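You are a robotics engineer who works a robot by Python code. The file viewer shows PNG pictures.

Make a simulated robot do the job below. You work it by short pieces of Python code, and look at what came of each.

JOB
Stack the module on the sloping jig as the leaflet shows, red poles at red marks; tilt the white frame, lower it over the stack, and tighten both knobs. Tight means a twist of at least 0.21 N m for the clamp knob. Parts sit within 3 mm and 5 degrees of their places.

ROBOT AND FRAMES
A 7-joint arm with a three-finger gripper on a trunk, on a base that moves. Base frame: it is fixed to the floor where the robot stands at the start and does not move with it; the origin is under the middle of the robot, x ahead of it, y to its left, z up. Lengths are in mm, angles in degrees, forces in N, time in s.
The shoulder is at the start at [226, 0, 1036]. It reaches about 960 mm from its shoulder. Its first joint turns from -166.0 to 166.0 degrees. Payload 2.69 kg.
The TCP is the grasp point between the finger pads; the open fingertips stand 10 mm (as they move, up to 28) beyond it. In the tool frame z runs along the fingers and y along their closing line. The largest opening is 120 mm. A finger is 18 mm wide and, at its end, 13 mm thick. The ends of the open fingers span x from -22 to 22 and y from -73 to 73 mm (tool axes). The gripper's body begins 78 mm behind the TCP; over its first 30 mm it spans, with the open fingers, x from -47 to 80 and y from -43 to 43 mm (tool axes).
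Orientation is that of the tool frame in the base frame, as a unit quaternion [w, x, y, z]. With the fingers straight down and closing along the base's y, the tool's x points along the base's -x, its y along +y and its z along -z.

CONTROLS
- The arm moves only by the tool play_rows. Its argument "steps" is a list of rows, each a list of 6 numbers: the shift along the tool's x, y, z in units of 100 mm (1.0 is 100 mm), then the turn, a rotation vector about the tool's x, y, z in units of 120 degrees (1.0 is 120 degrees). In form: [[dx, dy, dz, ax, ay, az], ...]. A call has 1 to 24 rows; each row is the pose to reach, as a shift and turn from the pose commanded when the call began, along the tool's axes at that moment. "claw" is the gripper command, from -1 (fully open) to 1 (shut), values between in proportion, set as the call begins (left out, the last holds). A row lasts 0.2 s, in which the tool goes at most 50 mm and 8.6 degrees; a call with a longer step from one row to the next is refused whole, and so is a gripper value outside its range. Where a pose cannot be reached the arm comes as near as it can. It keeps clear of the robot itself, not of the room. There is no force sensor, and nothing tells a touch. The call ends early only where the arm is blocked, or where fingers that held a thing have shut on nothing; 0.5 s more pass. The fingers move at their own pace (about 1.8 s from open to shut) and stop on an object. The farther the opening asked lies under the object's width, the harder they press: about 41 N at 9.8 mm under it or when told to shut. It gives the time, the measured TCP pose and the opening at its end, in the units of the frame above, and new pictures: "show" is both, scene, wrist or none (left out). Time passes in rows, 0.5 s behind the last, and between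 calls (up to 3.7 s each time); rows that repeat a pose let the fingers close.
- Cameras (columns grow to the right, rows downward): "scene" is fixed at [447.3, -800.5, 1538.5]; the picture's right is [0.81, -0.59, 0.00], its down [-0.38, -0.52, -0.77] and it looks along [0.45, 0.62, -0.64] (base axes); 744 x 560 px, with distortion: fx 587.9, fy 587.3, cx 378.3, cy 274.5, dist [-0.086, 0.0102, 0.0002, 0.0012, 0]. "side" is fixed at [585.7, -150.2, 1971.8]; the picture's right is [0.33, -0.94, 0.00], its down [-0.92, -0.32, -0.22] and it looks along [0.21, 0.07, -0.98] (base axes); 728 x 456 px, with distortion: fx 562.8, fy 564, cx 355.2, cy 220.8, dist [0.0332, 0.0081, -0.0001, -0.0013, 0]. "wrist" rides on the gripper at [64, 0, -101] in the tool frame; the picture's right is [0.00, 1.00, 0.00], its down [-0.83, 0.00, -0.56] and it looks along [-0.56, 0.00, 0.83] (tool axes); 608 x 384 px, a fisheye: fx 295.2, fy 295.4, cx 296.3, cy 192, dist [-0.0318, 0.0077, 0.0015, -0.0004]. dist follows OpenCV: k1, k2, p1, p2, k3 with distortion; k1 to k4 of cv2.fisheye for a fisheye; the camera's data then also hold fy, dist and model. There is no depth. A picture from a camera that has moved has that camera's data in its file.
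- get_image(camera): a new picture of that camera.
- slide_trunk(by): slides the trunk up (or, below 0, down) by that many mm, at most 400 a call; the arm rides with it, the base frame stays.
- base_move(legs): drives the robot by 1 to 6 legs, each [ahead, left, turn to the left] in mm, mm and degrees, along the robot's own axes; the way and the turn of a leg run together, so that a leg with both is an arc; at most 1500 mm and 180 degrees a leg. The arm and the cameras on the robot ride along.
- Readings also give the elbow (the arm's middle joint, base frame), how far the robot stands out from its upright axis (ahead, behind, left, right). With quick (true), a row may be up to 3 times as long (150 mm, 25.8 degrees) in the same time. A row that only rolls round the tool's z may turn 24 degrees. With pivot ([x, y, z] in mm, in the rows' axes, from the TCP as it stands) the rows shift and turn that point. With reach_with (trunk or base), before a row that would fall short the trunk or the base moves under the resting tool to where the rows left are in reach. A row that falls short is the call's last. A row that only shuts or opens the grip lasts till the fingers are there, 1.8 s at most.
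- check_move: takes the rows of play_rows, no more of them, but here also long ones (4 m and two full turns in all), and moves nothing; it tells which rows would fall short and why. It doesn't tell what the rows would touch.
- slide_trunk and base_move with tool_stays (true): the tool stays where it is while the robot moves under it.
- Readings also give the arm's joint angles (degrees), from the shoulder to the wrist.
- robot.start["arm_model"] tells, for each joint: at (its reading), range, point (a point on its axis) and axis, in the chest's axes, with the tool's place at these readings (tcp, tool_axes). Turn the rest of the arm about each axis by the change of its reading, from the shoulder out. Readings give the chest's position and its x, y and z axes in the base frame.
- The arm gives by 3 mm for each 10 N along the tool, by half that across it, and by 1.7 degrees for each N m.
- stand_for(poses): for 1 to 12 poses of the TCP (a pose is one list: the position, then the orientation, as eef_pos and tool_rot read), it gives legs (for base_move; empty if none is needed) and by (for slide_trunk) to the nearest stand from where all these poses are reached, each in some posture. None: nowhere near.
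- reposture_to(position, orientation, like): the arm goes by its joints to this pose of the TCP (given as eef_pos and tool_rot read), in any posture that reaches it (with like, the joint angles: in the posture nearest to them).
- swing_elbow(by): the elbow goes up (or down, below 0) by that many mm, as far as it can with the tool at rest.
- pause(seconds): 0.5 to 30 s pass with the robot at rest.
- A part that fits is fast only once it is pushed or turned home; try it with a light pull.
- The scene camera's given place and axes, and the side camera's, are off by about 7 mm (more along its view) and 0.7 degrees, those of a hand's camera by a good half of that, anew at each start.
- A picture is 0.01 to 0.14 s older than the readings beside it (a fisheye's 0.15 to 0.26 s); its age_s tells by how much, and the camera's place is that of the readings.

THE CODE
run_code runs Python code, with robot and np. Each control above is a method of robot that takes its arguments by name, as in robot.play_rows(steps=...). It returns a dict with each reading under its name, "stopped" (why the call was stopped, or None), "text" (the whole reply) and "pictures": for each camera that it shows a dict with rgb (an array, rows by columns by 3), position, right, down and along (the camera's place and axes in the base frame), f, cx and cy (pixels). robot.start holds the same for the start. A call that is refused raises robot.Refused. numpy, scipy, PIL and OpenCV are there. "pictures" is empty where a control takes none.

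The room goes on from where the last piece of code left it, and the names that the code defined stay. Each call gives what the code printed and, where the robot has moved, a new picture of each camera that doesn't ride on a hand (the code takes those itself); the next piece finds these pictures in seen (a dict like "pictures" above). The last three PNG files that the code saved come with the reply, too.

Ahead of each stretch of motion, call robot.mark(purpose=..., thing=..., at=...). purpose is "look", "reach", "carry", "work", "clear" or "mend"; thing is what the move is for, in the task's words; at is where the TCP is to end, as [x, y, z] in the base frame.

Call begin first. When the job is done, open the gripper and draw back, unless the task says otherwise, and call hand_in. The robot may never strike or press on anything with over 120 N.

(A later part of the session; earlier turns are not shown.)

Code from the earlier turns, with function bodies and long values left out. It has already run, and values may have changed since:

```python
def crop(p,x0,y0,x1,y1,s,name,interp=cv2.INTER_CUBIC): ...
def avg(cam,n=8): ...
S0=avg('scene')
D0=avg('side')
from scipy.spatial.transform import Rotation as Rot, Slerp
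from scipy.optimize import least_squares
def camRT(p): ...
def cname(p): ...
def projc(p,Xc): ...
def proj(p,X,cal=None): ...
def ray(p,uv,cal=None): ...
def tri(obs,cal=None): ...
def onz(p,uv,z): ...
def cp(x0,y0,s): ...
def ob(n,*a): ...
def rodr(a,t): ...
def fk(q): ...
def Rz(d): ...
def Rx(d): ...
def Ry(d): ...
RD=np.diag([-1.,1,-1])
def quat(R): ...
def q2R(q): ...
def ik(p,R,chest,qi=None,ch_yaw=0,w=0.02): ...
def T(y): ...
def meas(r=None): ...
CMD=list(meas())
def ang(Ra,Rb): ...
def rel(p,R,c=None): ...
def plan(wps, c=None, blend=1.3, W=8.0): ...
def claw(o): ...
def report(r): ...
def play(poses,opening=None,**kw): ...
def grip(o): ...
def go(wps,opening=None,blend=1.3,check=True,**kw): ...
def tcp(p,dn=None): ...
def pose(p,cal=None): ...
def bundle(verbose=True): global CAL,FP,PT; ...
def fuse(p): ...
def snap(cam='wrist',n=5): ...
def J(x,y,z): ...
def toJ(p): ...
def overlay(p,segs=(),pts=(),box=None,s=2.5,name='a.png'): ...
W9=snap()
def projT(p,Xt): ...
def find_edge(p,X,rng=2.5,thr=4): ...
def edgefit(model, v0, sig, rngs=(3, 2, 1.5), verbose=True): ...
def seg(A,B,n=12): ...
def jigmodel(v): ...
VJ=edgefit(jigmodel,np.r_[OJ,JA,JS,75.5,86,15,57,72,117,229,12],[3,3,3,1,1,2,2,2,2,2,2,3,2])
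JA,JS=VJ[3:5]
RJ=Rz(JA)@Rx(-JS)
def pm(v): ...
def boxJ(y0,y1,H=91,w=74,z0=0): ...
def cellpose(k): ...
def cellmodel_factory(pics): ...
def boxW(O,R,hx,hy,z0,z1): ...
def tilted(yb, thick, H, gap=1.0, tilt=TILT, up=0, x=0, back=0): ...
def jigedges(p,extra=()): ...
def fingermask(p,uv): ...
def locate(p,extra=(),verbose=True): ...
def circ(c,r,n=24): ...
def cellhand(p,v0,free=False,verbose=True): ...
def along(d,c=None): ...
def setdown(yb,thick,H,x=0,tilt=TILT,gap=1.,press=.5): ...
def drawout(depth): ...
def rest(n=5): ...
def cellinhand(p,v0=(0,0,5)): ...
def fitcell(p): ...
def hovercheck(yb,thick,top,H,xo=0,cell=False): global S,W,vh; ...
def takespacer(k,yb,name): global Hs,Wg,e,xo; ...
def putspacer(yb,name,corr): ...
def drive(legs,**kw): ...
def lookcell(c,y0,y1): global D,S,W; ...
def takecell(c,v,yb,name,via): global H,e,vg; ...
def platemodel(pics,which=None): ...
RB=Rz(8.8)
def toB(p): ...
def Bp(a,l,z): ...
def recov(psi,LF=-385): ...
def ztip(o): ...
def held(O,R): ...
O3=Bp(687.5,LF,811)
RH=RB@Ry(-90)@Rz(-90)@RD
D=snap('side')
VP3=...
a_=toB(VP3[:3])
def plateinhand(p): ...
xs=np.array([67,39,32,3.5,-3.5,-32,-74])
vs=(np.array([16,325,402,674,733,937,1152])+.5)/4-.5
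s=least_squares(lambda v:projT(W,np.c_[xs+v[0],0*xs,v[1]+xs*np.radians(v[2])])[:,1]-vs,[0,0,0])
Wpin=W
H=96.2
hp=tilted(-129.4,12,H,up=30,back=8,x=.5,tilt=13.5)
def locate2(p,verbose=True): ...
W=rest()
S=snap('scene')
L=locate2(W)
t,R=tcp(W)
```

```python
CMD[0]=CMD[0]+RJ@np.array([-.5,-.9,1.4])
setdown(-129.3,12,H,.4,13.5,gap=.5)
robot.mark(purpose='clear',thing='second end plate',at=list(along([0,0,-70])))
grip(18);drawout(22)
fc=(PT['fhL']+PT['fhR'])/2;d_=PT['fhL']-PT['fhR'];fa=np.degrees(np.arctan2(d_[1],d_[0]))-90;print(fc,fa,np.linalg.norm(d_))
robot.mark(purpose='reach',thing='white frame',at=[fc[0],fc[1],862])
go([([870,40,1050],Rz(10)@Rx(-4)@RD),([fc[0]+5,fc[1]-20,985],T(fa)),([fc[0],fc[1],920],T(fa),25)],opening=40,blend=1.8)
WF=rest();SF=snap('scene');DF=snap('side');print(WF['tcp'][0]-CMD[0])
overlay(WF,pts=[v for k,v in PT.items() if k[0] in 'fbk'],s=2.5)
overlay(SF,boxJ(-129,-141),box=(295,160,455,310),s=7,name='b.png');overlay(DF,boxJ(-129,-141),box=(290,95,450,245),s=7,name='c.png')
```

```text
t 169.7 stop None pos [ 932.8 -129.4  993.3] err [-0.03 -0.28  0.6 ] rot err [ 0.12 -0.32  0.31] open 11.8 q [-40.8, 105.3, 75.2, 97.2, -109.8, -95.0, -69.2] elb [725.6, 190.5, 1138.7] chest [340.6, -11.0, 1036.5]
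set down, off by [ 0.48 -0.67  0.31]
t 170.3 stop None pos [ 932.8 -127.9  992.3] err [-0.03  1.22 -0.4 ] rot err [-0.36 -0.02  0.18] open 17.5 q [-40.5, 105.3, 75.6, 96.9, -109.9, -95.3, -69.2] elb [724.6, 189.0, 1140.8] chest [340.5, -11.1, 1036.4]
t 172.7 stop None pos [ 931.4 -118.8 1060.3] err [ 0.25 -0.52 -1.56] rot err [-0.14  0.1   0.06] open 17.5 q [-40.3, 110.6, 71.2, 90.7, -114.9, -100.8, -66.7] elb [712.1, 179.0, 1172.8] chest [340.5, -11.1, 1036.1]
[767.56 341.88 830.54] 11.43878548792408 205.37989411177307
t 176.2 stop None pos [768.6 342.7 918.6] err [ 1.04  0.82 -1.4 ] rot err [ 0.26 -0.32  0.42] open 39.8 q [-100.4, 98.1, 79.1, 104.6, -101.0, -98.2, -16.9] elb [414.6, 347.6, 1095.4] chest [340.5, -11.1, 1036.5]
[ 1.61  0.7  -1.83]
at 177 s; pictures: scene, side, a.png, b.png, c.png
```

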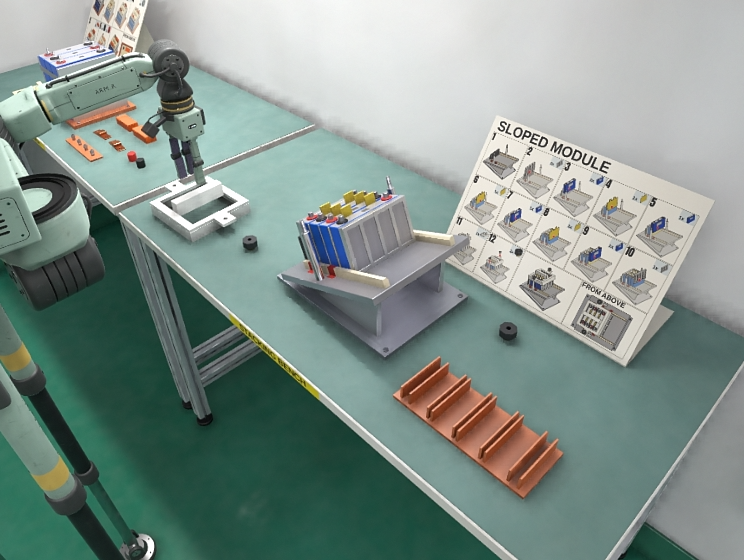

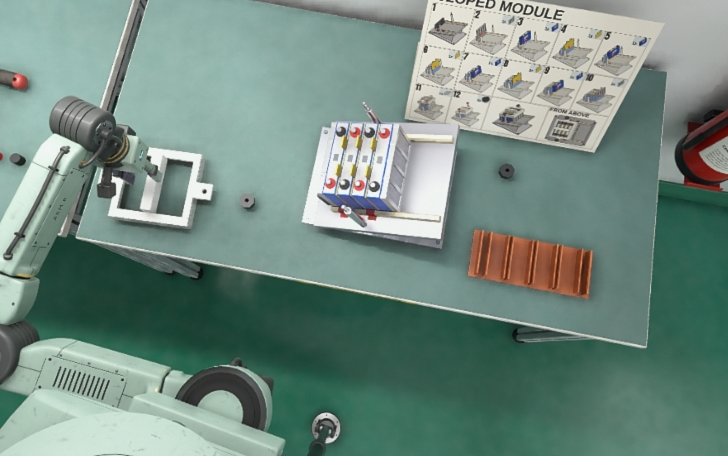

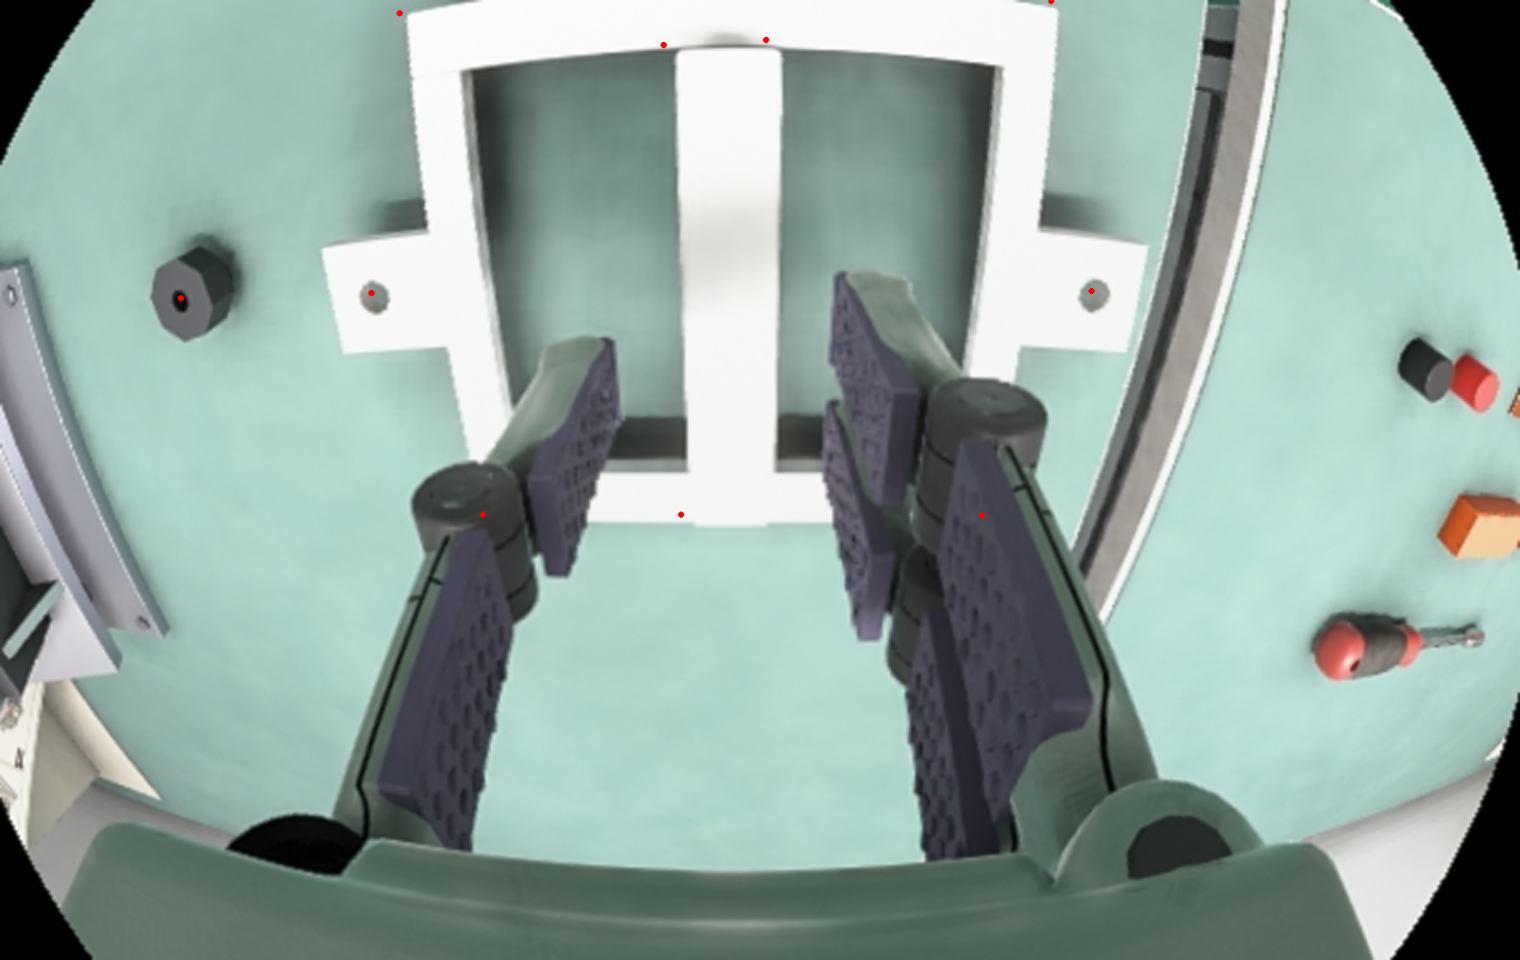

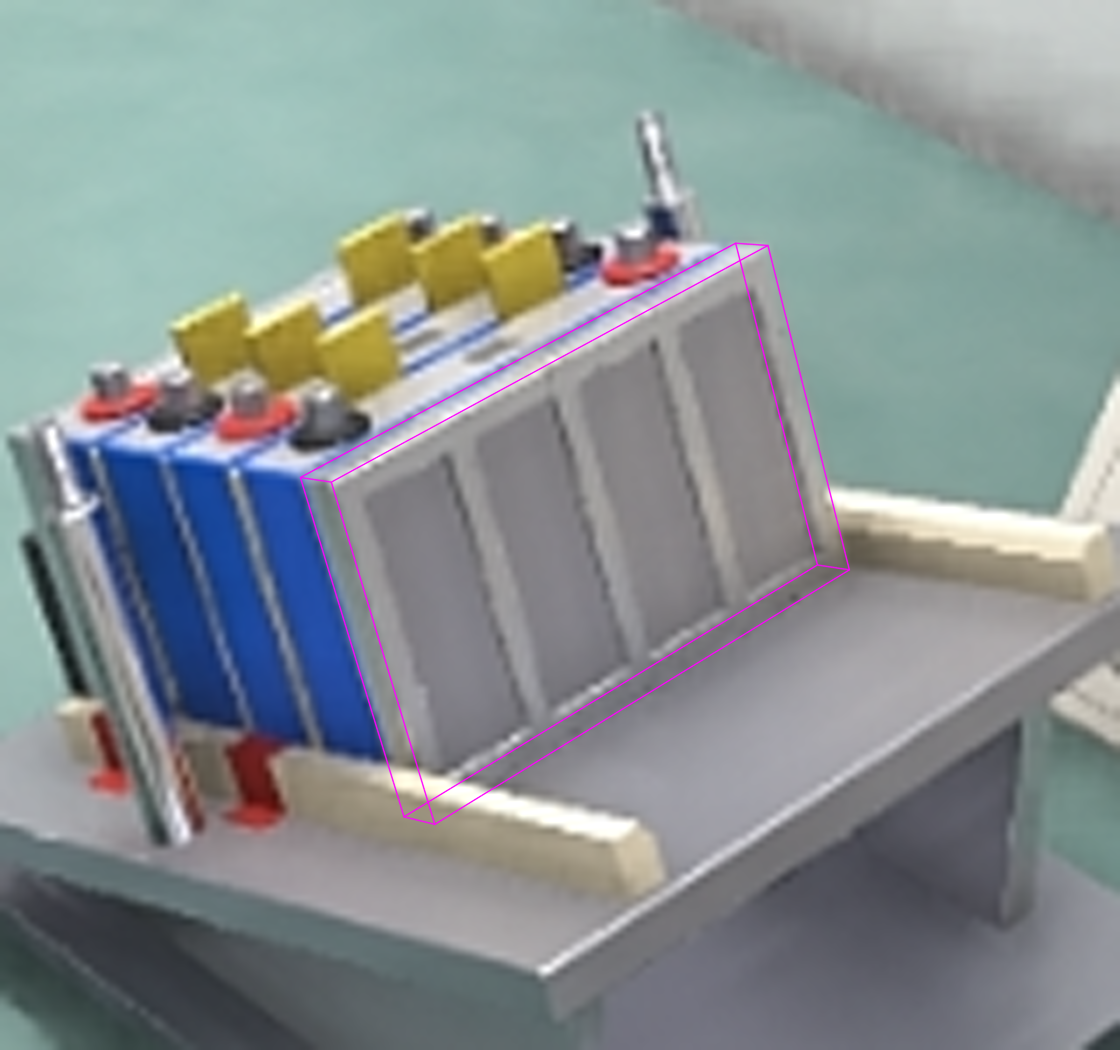

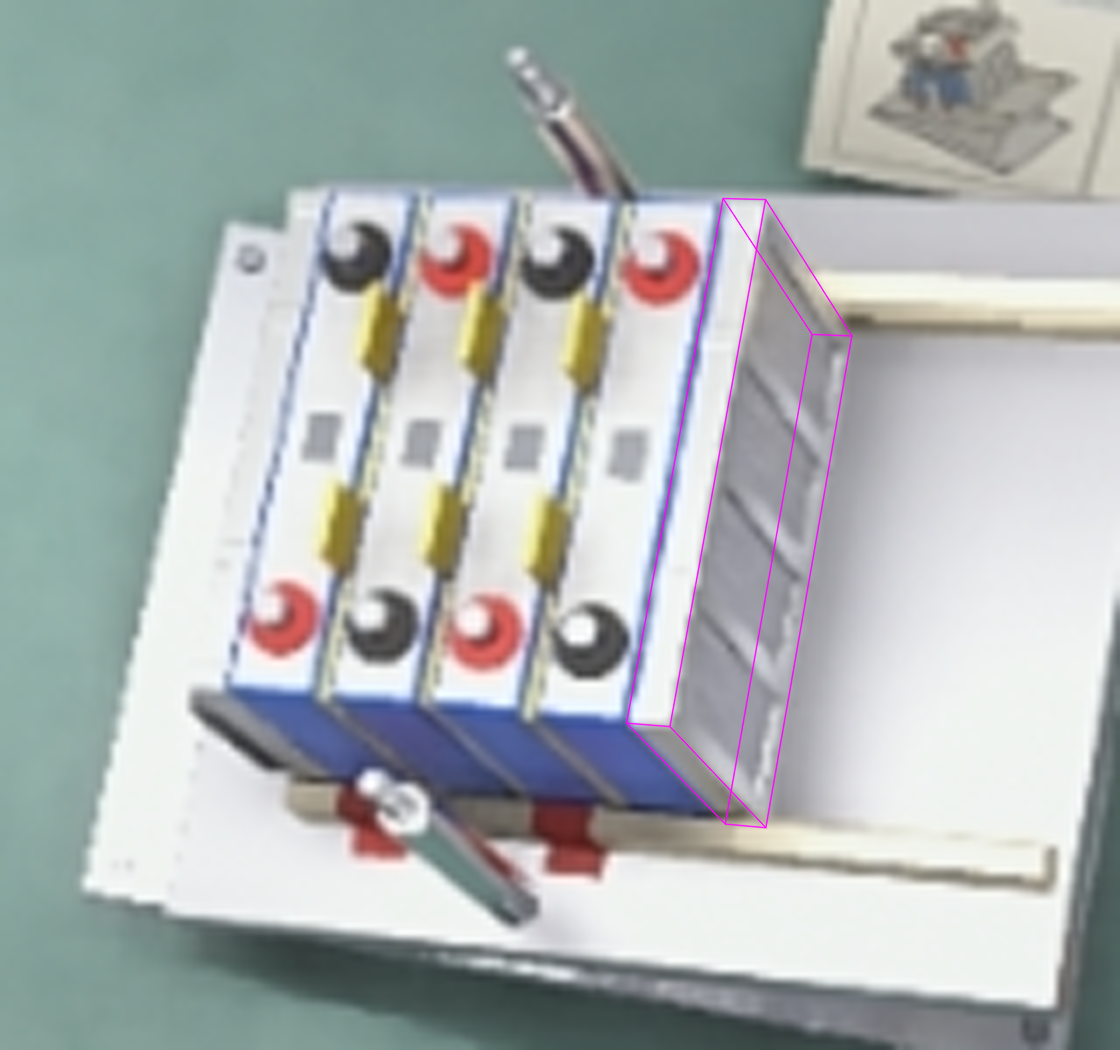

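```python
def frame_edges(d):
    fx,fy,ix,iy,bw,bl,bh,ew,eo,hy,hr=d;E={}
    for s,n in((1,'L'),(-1,'R')):
        E['hole'+n]=circ((0,s*hy,0),hr,16)
        E['earo'+n]=seg((-ew+3,s*eo,0),(ew-3,s*eo,0),8);E['earf'+n]=seg((ew,s*(fy+4),0),(ew,s*(eo-3),0),8);E['earn'+n]=seg((-ew,s*(fy+4),0),(-ew,s*(eo-3),0),8)
        E['outn'+n]=seg((-fx+5,s*fy,0),(-ew-5,s*fy,0),8);E['outf'+n]=seg((ew+5,s*fy,0),(ew+30,s*fy,0),6)
        E['bar'+n]=seg((-bl+6,s*bw,bh),(-26,s*bw,bh),8);E['barf'+n]=seg((-20,s*bw,bh),(30,s*bw,bh),8)
        E['inn'+n]=seg((-ix,s*20,0),(-ix,s*(iy-6),0),8);E['inf'+n]=seg((ix,s*17,0),(ix,s*28,0),4)
        E['far'+n]=seg((fx,s*17,0),(fx,s*32,0),4)
    E['far']=seg((fx,-fy+5,0),(fx,fy-5,0));E['barend']=seg((bl,-6,bh),(bl,6,bh),4)
    return E
def fm(v):
    R=Rz(v[3]);E=frame_edges(v[7:]);L=[];WF['dn']=np.r_[v[4:7],0,0,0]
    for n,p,ks in [('W',WF,[a+b for a in('hole','earo','earf','outn','outf','bar','barf','inn','inf','far') for b in 'LR']+['barend']),('D',D0,['holeL','holeR','earoL','earoR','earfL','earfR','outnL','outfL','barL','barfL','far','innR']),('S',S0,['holeL','holeR','earfR','outnL','innR'])]:
        for k in ks:L.append((n+k,p,v[:3]+E[k]@R.T))
    return L
VF=edgefit(fm,np.r_[fc+[1,.8,0],fa,0,0,0,79,81.5,62,66,10,62,24,18,120,102.8,4.5],[2,2,1.5,1,.7,.7,.7,2,2,2,2,1,2,3,2,2,.5,.7],rngs=(4,2.5,1.5))
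overlay(WF,[X for n,p,X in fm(VF) if p is WF],box=(110,0,480,230),s=4)
```

```text
WholeL:16 -0.17±0.16; WholeR:16 -0.20±0.15; WearoL:8 -0.03±0.10; WearoR:8 0.04±0.05; WearfL:8 -0.04±0.10; WearfR:8 -0.11±0.10; WoutnL:8 -0.08±0.16; WoutnR:8 0.07±0.09; WoutfL:2 0.12±0.00; WoutfR:6 -0.16±0.06; WbarL:8 0.05±0.25; WbarR:8 0.05±0.16; WbarfL:8 0.05±0.33; WbarfR:8 -0.01±0.24; WinnL:8 0.03±0.14; WinnR:8 -0.04±0.14; WinfL:4 0.02±0.00; WinfR:4 -0.05±0.05; WfarL:4 -0.04±0.06; WfarR:4 0.10±0.00; Wbarend:4 0.01±0.00; DholeL:16 0.23±0.13; DholeR:16 0.38±0.20; DearoL:8 -0.02±0.05; DearoR:8 -0.19±0.16; DearfL:8 -0.01±0.14; DearfR:8 0.12±0.13; DoutnL:8 -0.07±0.06; DoutfL:6 0.10±0.06; DbarL:8 0.01±0.10; DbarfL:8 0.04±0.12; Dfar:12 0.13±0.18; DinnR:8 0.15±0.13; SholeL:16 0.29±0.14; SholeR:16 0.37±0.12; SearfR:8 0.07±0.11; SoutnL:8 0.05±0.11; SinnR:8 -0.03±0.08
fit [767.26 341.41 830.95  11.46  -1.32  -1.78   0.22  79.35  81.91  60.68  66.04  10.96  61.11  25.57  17.21 118.15 102.88   4.72] sd [0.15 0.22 0.29 0.03 0.16 0.23 0.33 0.16 0.12 0.1  2.   0.07 0.57 0.71 0.1  0.16 0.14 0.06]
at 177 s; pictures: a.png
```

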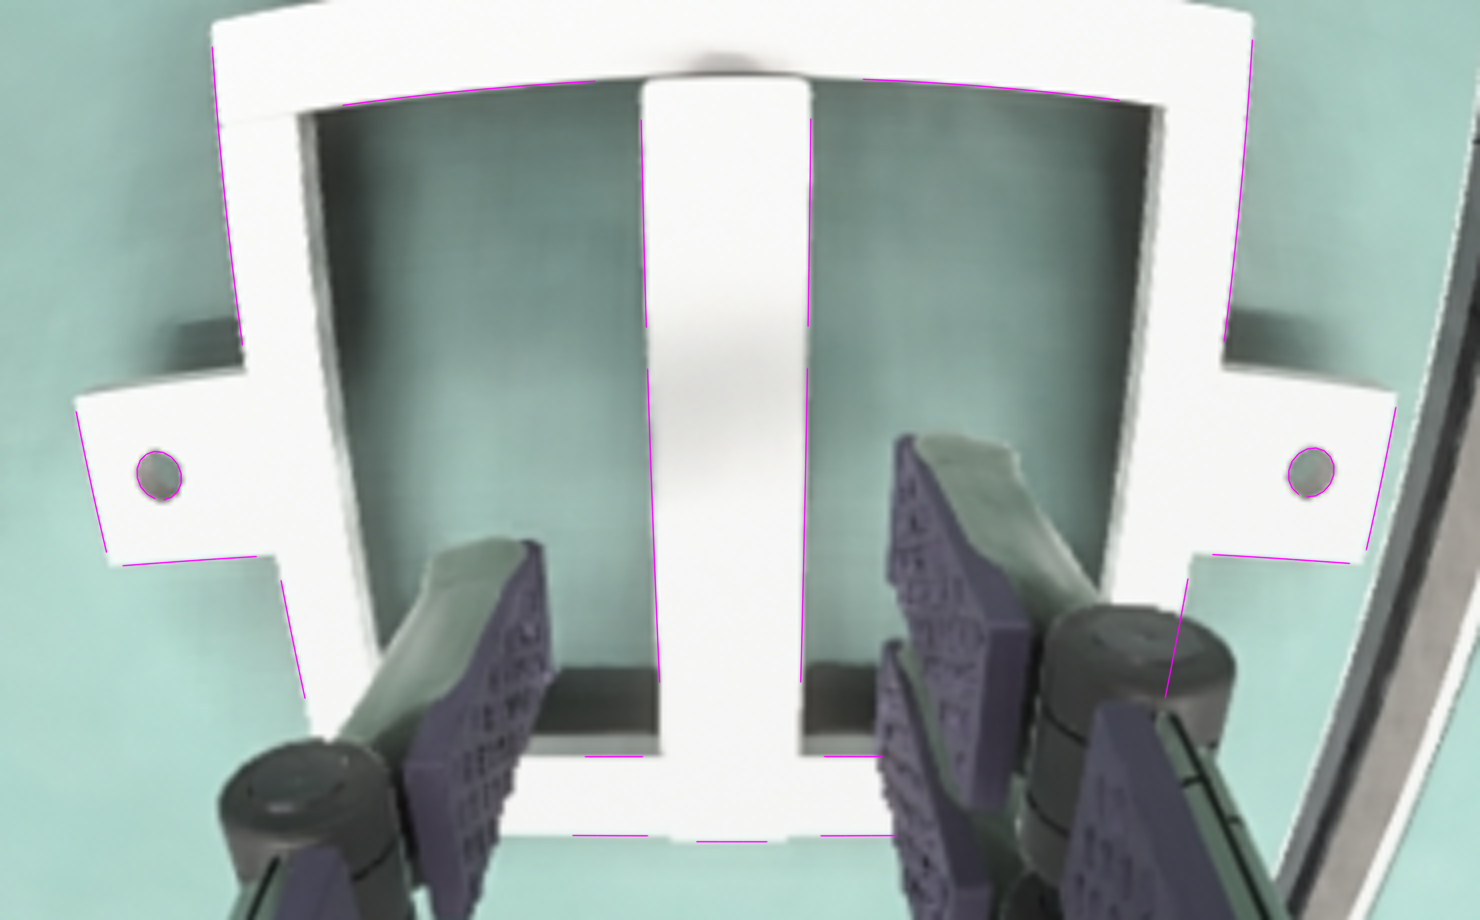

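```python
FD=VF[7:]
CMD[0]=CMD[0]+np.array([.6,-.6,-1.2])
go([([VF[0],VF[1],873.0],T(VF[3]+.3),22)],opening=34,blend=1.8)
grip(0)
Wg=rest();print(Wg['tcp'][0])
def framehand(p,v0,verbose=True,skip=()):
    t,R=tcp(p);E=frame_edges(FD)
    def m(v):
        Rf=R@Rot.from_rotvec(np.radians(v[3:6])).as_matrix()@RD;O=t+R@v[:3]
        return [(k,p,O+E[k]@Rf.T) for k in [a+b for a in('hole','earo','earf','outn','bar','inn') if a not in skip for b in 'LR']]
    v=edgefit(m,v0,[2,1,2,.5,.5,.6],rngs=(4,2.5,1.5),verbose=verbose);return v,m(v)
vf,L=framehand(Wg,[0,0,42,0,0,0])
overlay(Wg,[X for n,p,X in L],s=2.5)
```

```text
t 177.9 stop None pos [768.  342.7 873.3] err [0.74 1.29 0.3 ] rot err [ 0.13 -0.1   0.28] open 33.5 q [-100.9, 94.3, 82.8, 106.7, -96.3, -95.6, -18.1] elb [409.7, 346.3, 1066.4] chest [340.5, -11.1, 1036.5]
t 178.8 stop None pos [768.4 343.3 872. ] err [ 1.14  1.89 -1.  ] rot err [0.   0.   0.28] open 22.2 q [-100.9, 95.4, 83.4, 106.7, -97.1, -94.7, -18.0] elb [408.5, 347.4, 1074.1] chest [340.2, -11.9, 1035.6]
[768.49 341.85 872.25]
holeL:16 -0.30±0.15; holeR:16 -0.21±0.16; earoL:8 -0.10±0.16; earoR:8 0.21±0.12; earfL:8 -0.22±0.10; earfR:8 0.21±0.12; outnL:8 0.01±0.13; outnR:8 -0.08±0.15; barL:8 -0.30±0.53; barR:8 0.19±0.29; innL:8 0.10±0.10; innR:8 -0.17±0.12
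fit [-0.08 -0.16 41.92  0.04 -0.25  0.15] sd [0.05 0.04 0.07 0.04 0.14 0.03]
at 179 s; pictures: scene, side, a.png
```

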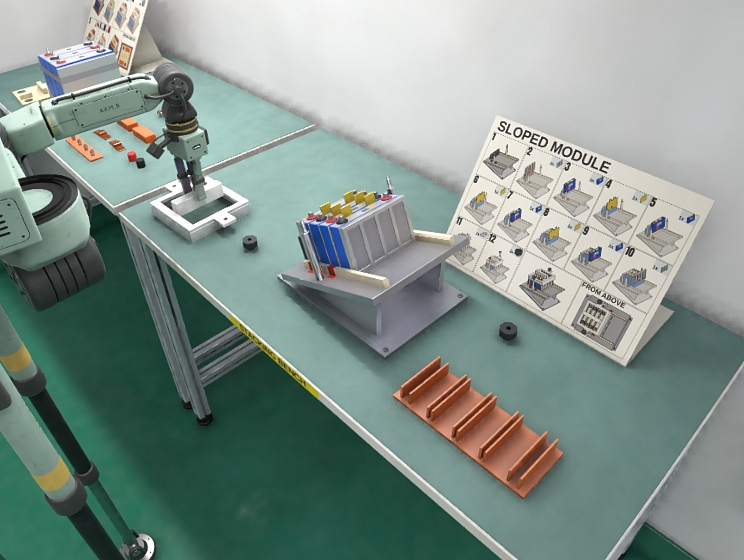

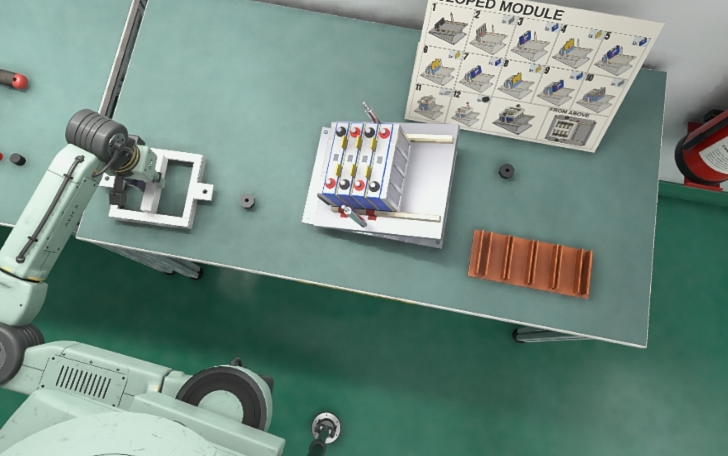

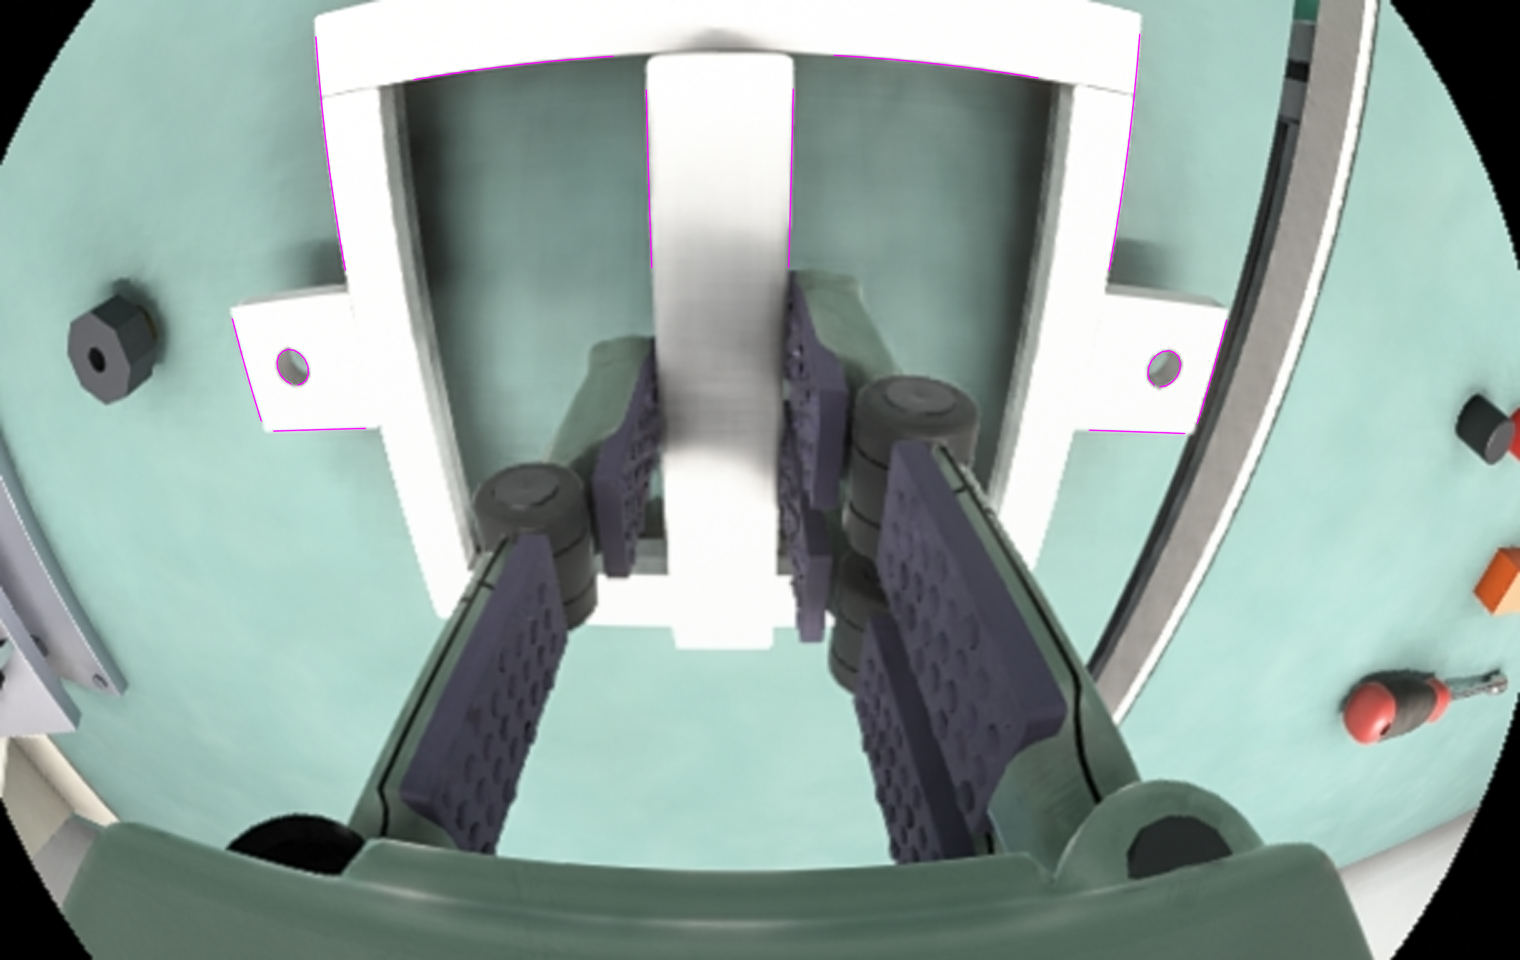

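```python
RFj=RJ@T(-90)
robot.mark(purpose='carry',thing='white frame',at=list(J(0,-70.5,141)))
go([([VF[0],VF[1],905],T(VF[3]),16),([790,300,1000],T(-15),34),([860,140,1058],Rz(JA)@Rx(-12)@T(-68),34),(J(0,-45,215),RFj,34),(J(0,-70.5,203),RFj,22),(J(0,-70.5,174),RFj,14)],blend=1.6)
W=rest();S=snap('scene');D=snap('side');print('read',toJ(W['tcp'][0])-toJ(CMD[0]))
vf,L=framehand(W,vf,skip=('bar','inn'))
def posts():return [np.array([J(*x) for x in circ((s*103,-70.5,z),r,20)]) for s in(1,-1) for z,r in((112.5,3),(91,8))]
overlay(W,[X for n,p,X in L]+posts()+boxJ(0,-141,90.5,z0=90.4),s=2.5)
overlay(S,posts(),box=(270,130,450,300),s=6,name='b.png');overlay(D,posts(),box=(270,80,450,250),s=6,name='c.png')
```

```text
t 183.8 stop None pos [ 915.7  -21.8 1035. ] err [ 0.13 -1.51 -0.81] rot err [0.15 0.13 0.11] open 22.2 q [-59.4, 100.0, 65.6, 100.1, -117.1, -94.5, 32.8] elb [646.2, 276.3, 1111.4] chest [340.1, -10.2, 1035.9]
read [ 0.73 -0.08 -1.38]
holeL:16 -0.35±0.18; holeR:16 -0.34±0.17; earoL:8 -0.10±0.12; earoR:8 0.05±0.12; earfL:8 -0.10±0.38; earfR:8 -0.08±0.11; outnL:8 0.02±0.11; outnR:8 -0.00±0.15
fit [-0.11 -0.17 42.09  0.04 -0.06  0.17] sd [0.08 0.1  0.08 0.08 0.14 0.05]
at 184 s; pictures: scene, side, a.png, b.png, c.png
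```

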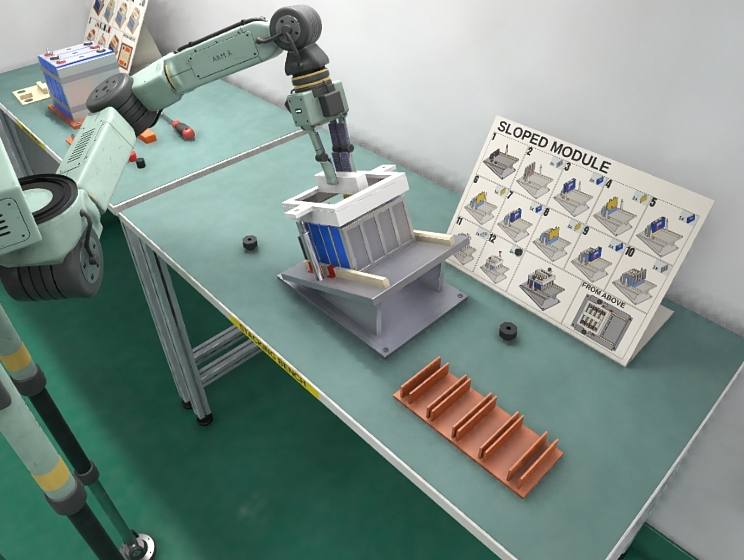

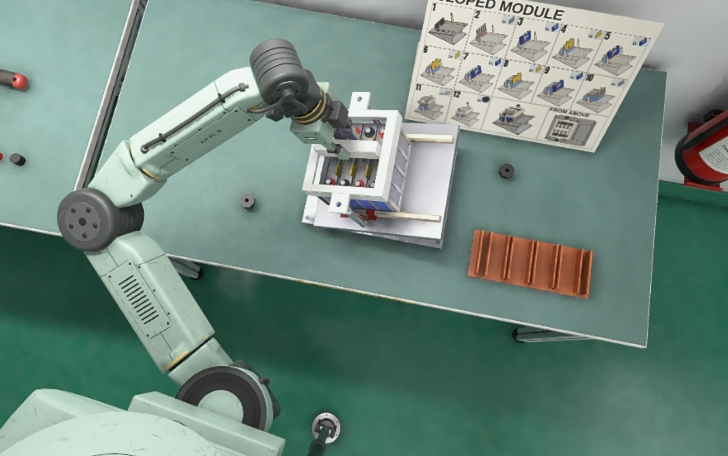

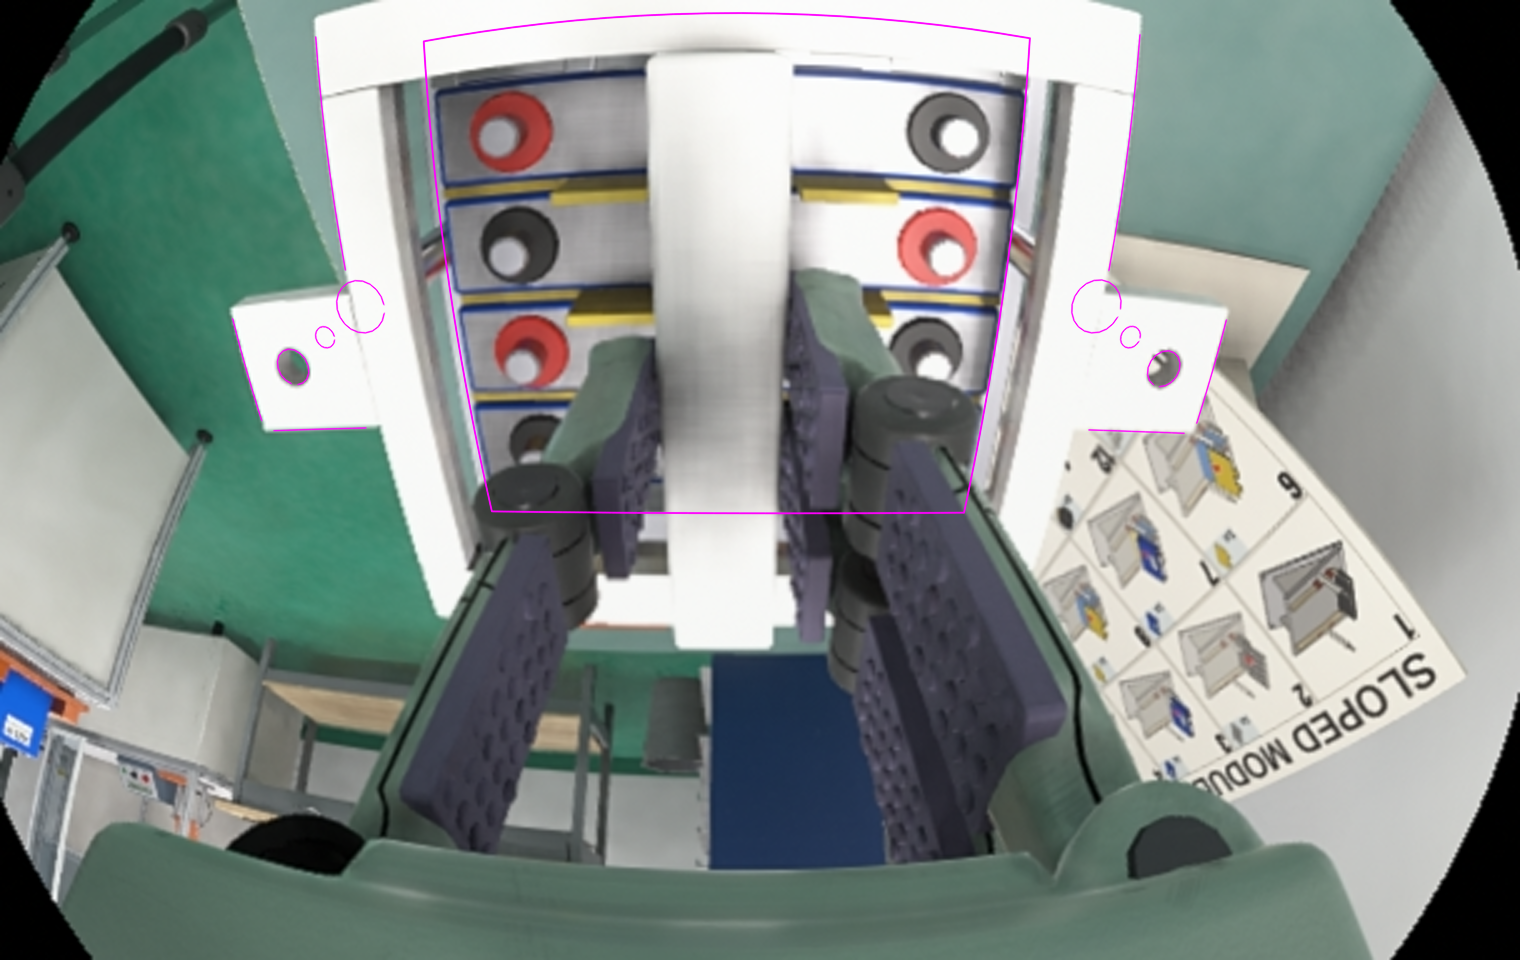

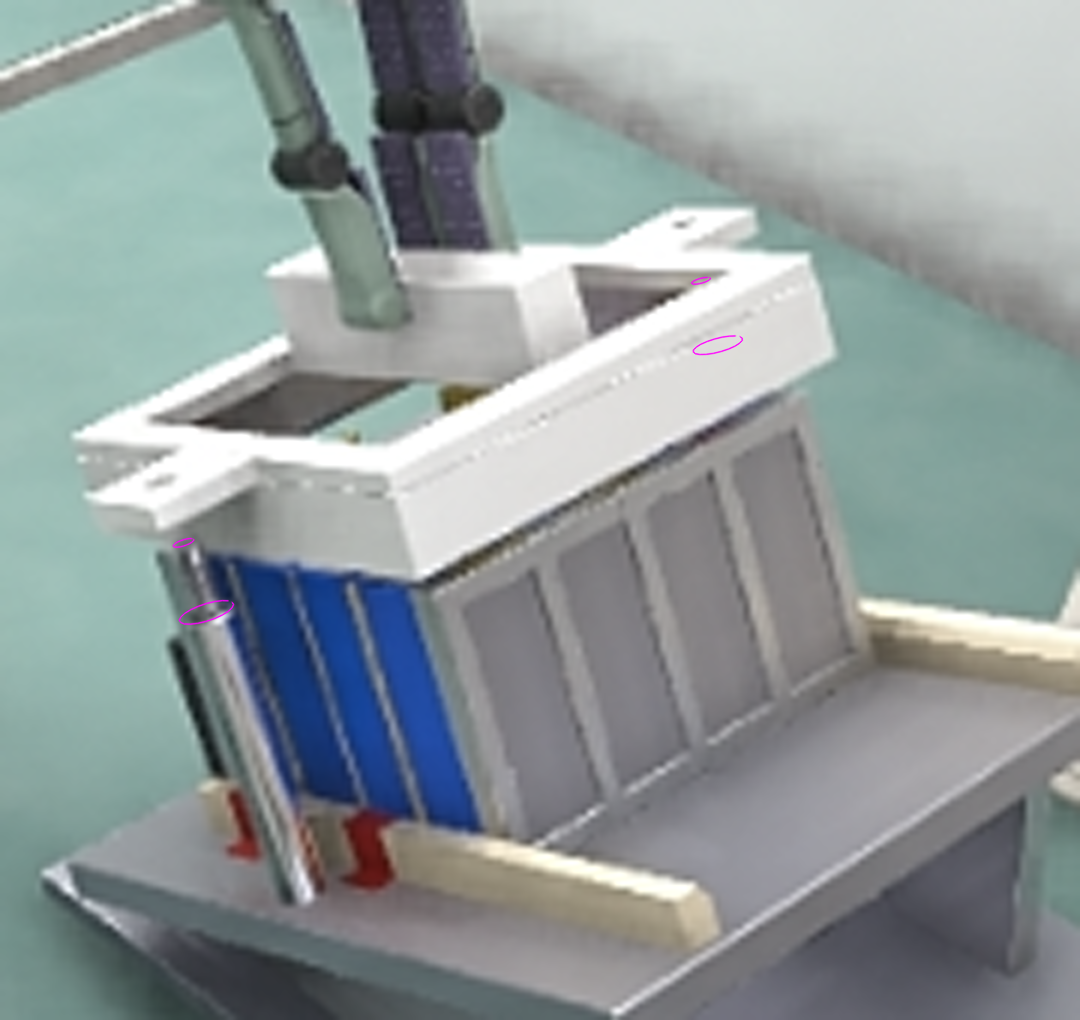

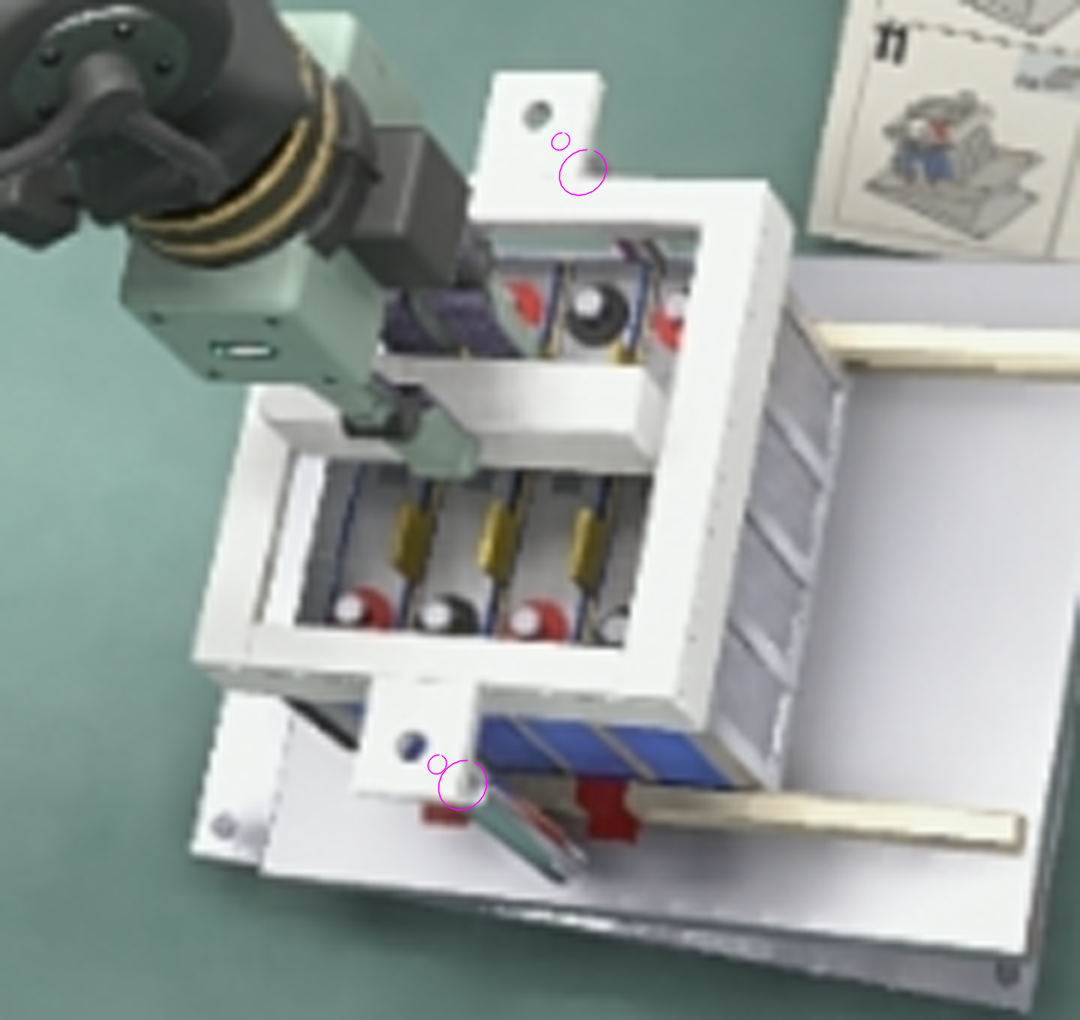

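```python
s_=cp(270,130,6);d_=cp(270,80,6)
print('holes',toJ(tri([(S,s_(161,482)),(D,d_(411,745))])[0]),toJ(tri([(S,s_(682,224)),(D,d_(538,114))])[0]))
s_=cp(295,160,7);d_=cp(290,95,7)
print('studs',toJ(tri([(SF,s_(41,421)),(DF,d_(371,783))])[0]),toJ(tri([(SF,s_(648,119)),(DF,d_(518,58))])[0]))
def terms(p,which,verbose=True):
    p['dn']=np.zeros(6)
    def m(v):
        p['dn']=np.array(v[:6]);L=[]
        for k,s in which:
            X=circ((s*v[6],-25.5-30*k,93.5),v[7],32);i=np.arange(-6,7)+(16 if s>0 else 0)
            L.append((f'{k}{s}',p,np.array([J(*x) for x in X])))
        return L
    v=edgefit(m,np.r_[np.zeros(6),52,10.7],[.8,.8,.6,.1,.1,.15,1,1],verbose=verbose);p['dn']=v[:6]
    return m(v)
L=terms(W,[(0,1),(0,-1),(1,1),(1,-1),(2,-1)])
t,R=tcp(W);print('tcp',toJ(t),np.degrees(Rot.from_matrix(RFj.T@R).as_rotvec()))
Rf=R@Rot.from_rotvec(np.radians(vf[3:6])).as_matrix();print([toJ(t+R@vf[:3]+Rf@[0,s*102.9,0]) for s in(-1,1)])
```

```text
holes [-102.92  -69.3   130.79] [102.41 -69.74 131.33]
studs [-102.22  -70.7   112.69] [103.98 -71.31 111.58]
01:31 0.06±0.17; 0-1:30 -0.16±0.31; 11:30 -0.09±0.30; 1-1:30 0.18±0.40; 2-1:32 0.03±0.41
fit [-1.15  2.05  1.28 -0.09  0.08  0.32 53.1  10.55] sd [0.22 0.22 0.29 0.13 0.12 0.08 0.1  0.03]
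tcp [ -0.09 -68.97 174.6 ] [ 0.02  0.1  -0.35]
[array([-103.18,  -69.34,  132.61]), array([102.62, -68.68, 132.41])]
at 184 s; pictures: none, as the robot has not moved
```

```python
CMD[0]=CMD[0]+RJ@np.array([-.5,1.3,-.5])
RFk=RJ@T(-90.1)
go([(J(0,-70.5,168),RFk,4),(J(0,-70.5,156),RFk,4)],blend=1.0)
W=rest();S=snap('scene');D=snap('side');print('read',toJ(W['tcp'][0])-toJ(CMD[0]))
vf2,L=framehand(W,vf,skip=('bar','inn','hole'),verbose=False)
overlay(W,posts(),s=2.5);crop(D,270,80,450,250,6,'b.png')
```

```text
t 186.1 stop None pos [ 916.1  -26.  1019. ] err [-0.45  0.63  0.01] rot err [ 0.16 -0.03  0.01] open 22.2 q [-59.2, 99.4, 67.3, 101.3, -116.1, -92.6, 32.4] elb [647.6, 275.5, 1111.9] chest [340.1, -10.2, 1036.0]
read [ 1.07  0.19 -0.04]
fit [-0.17 -0.2  42.1   0.01 -0.    0.2 ] sd [0.11 0.1  0.11 0.09 0.16 0.05]
at 187 s; pictures: scene, side, a.png, b.png
```

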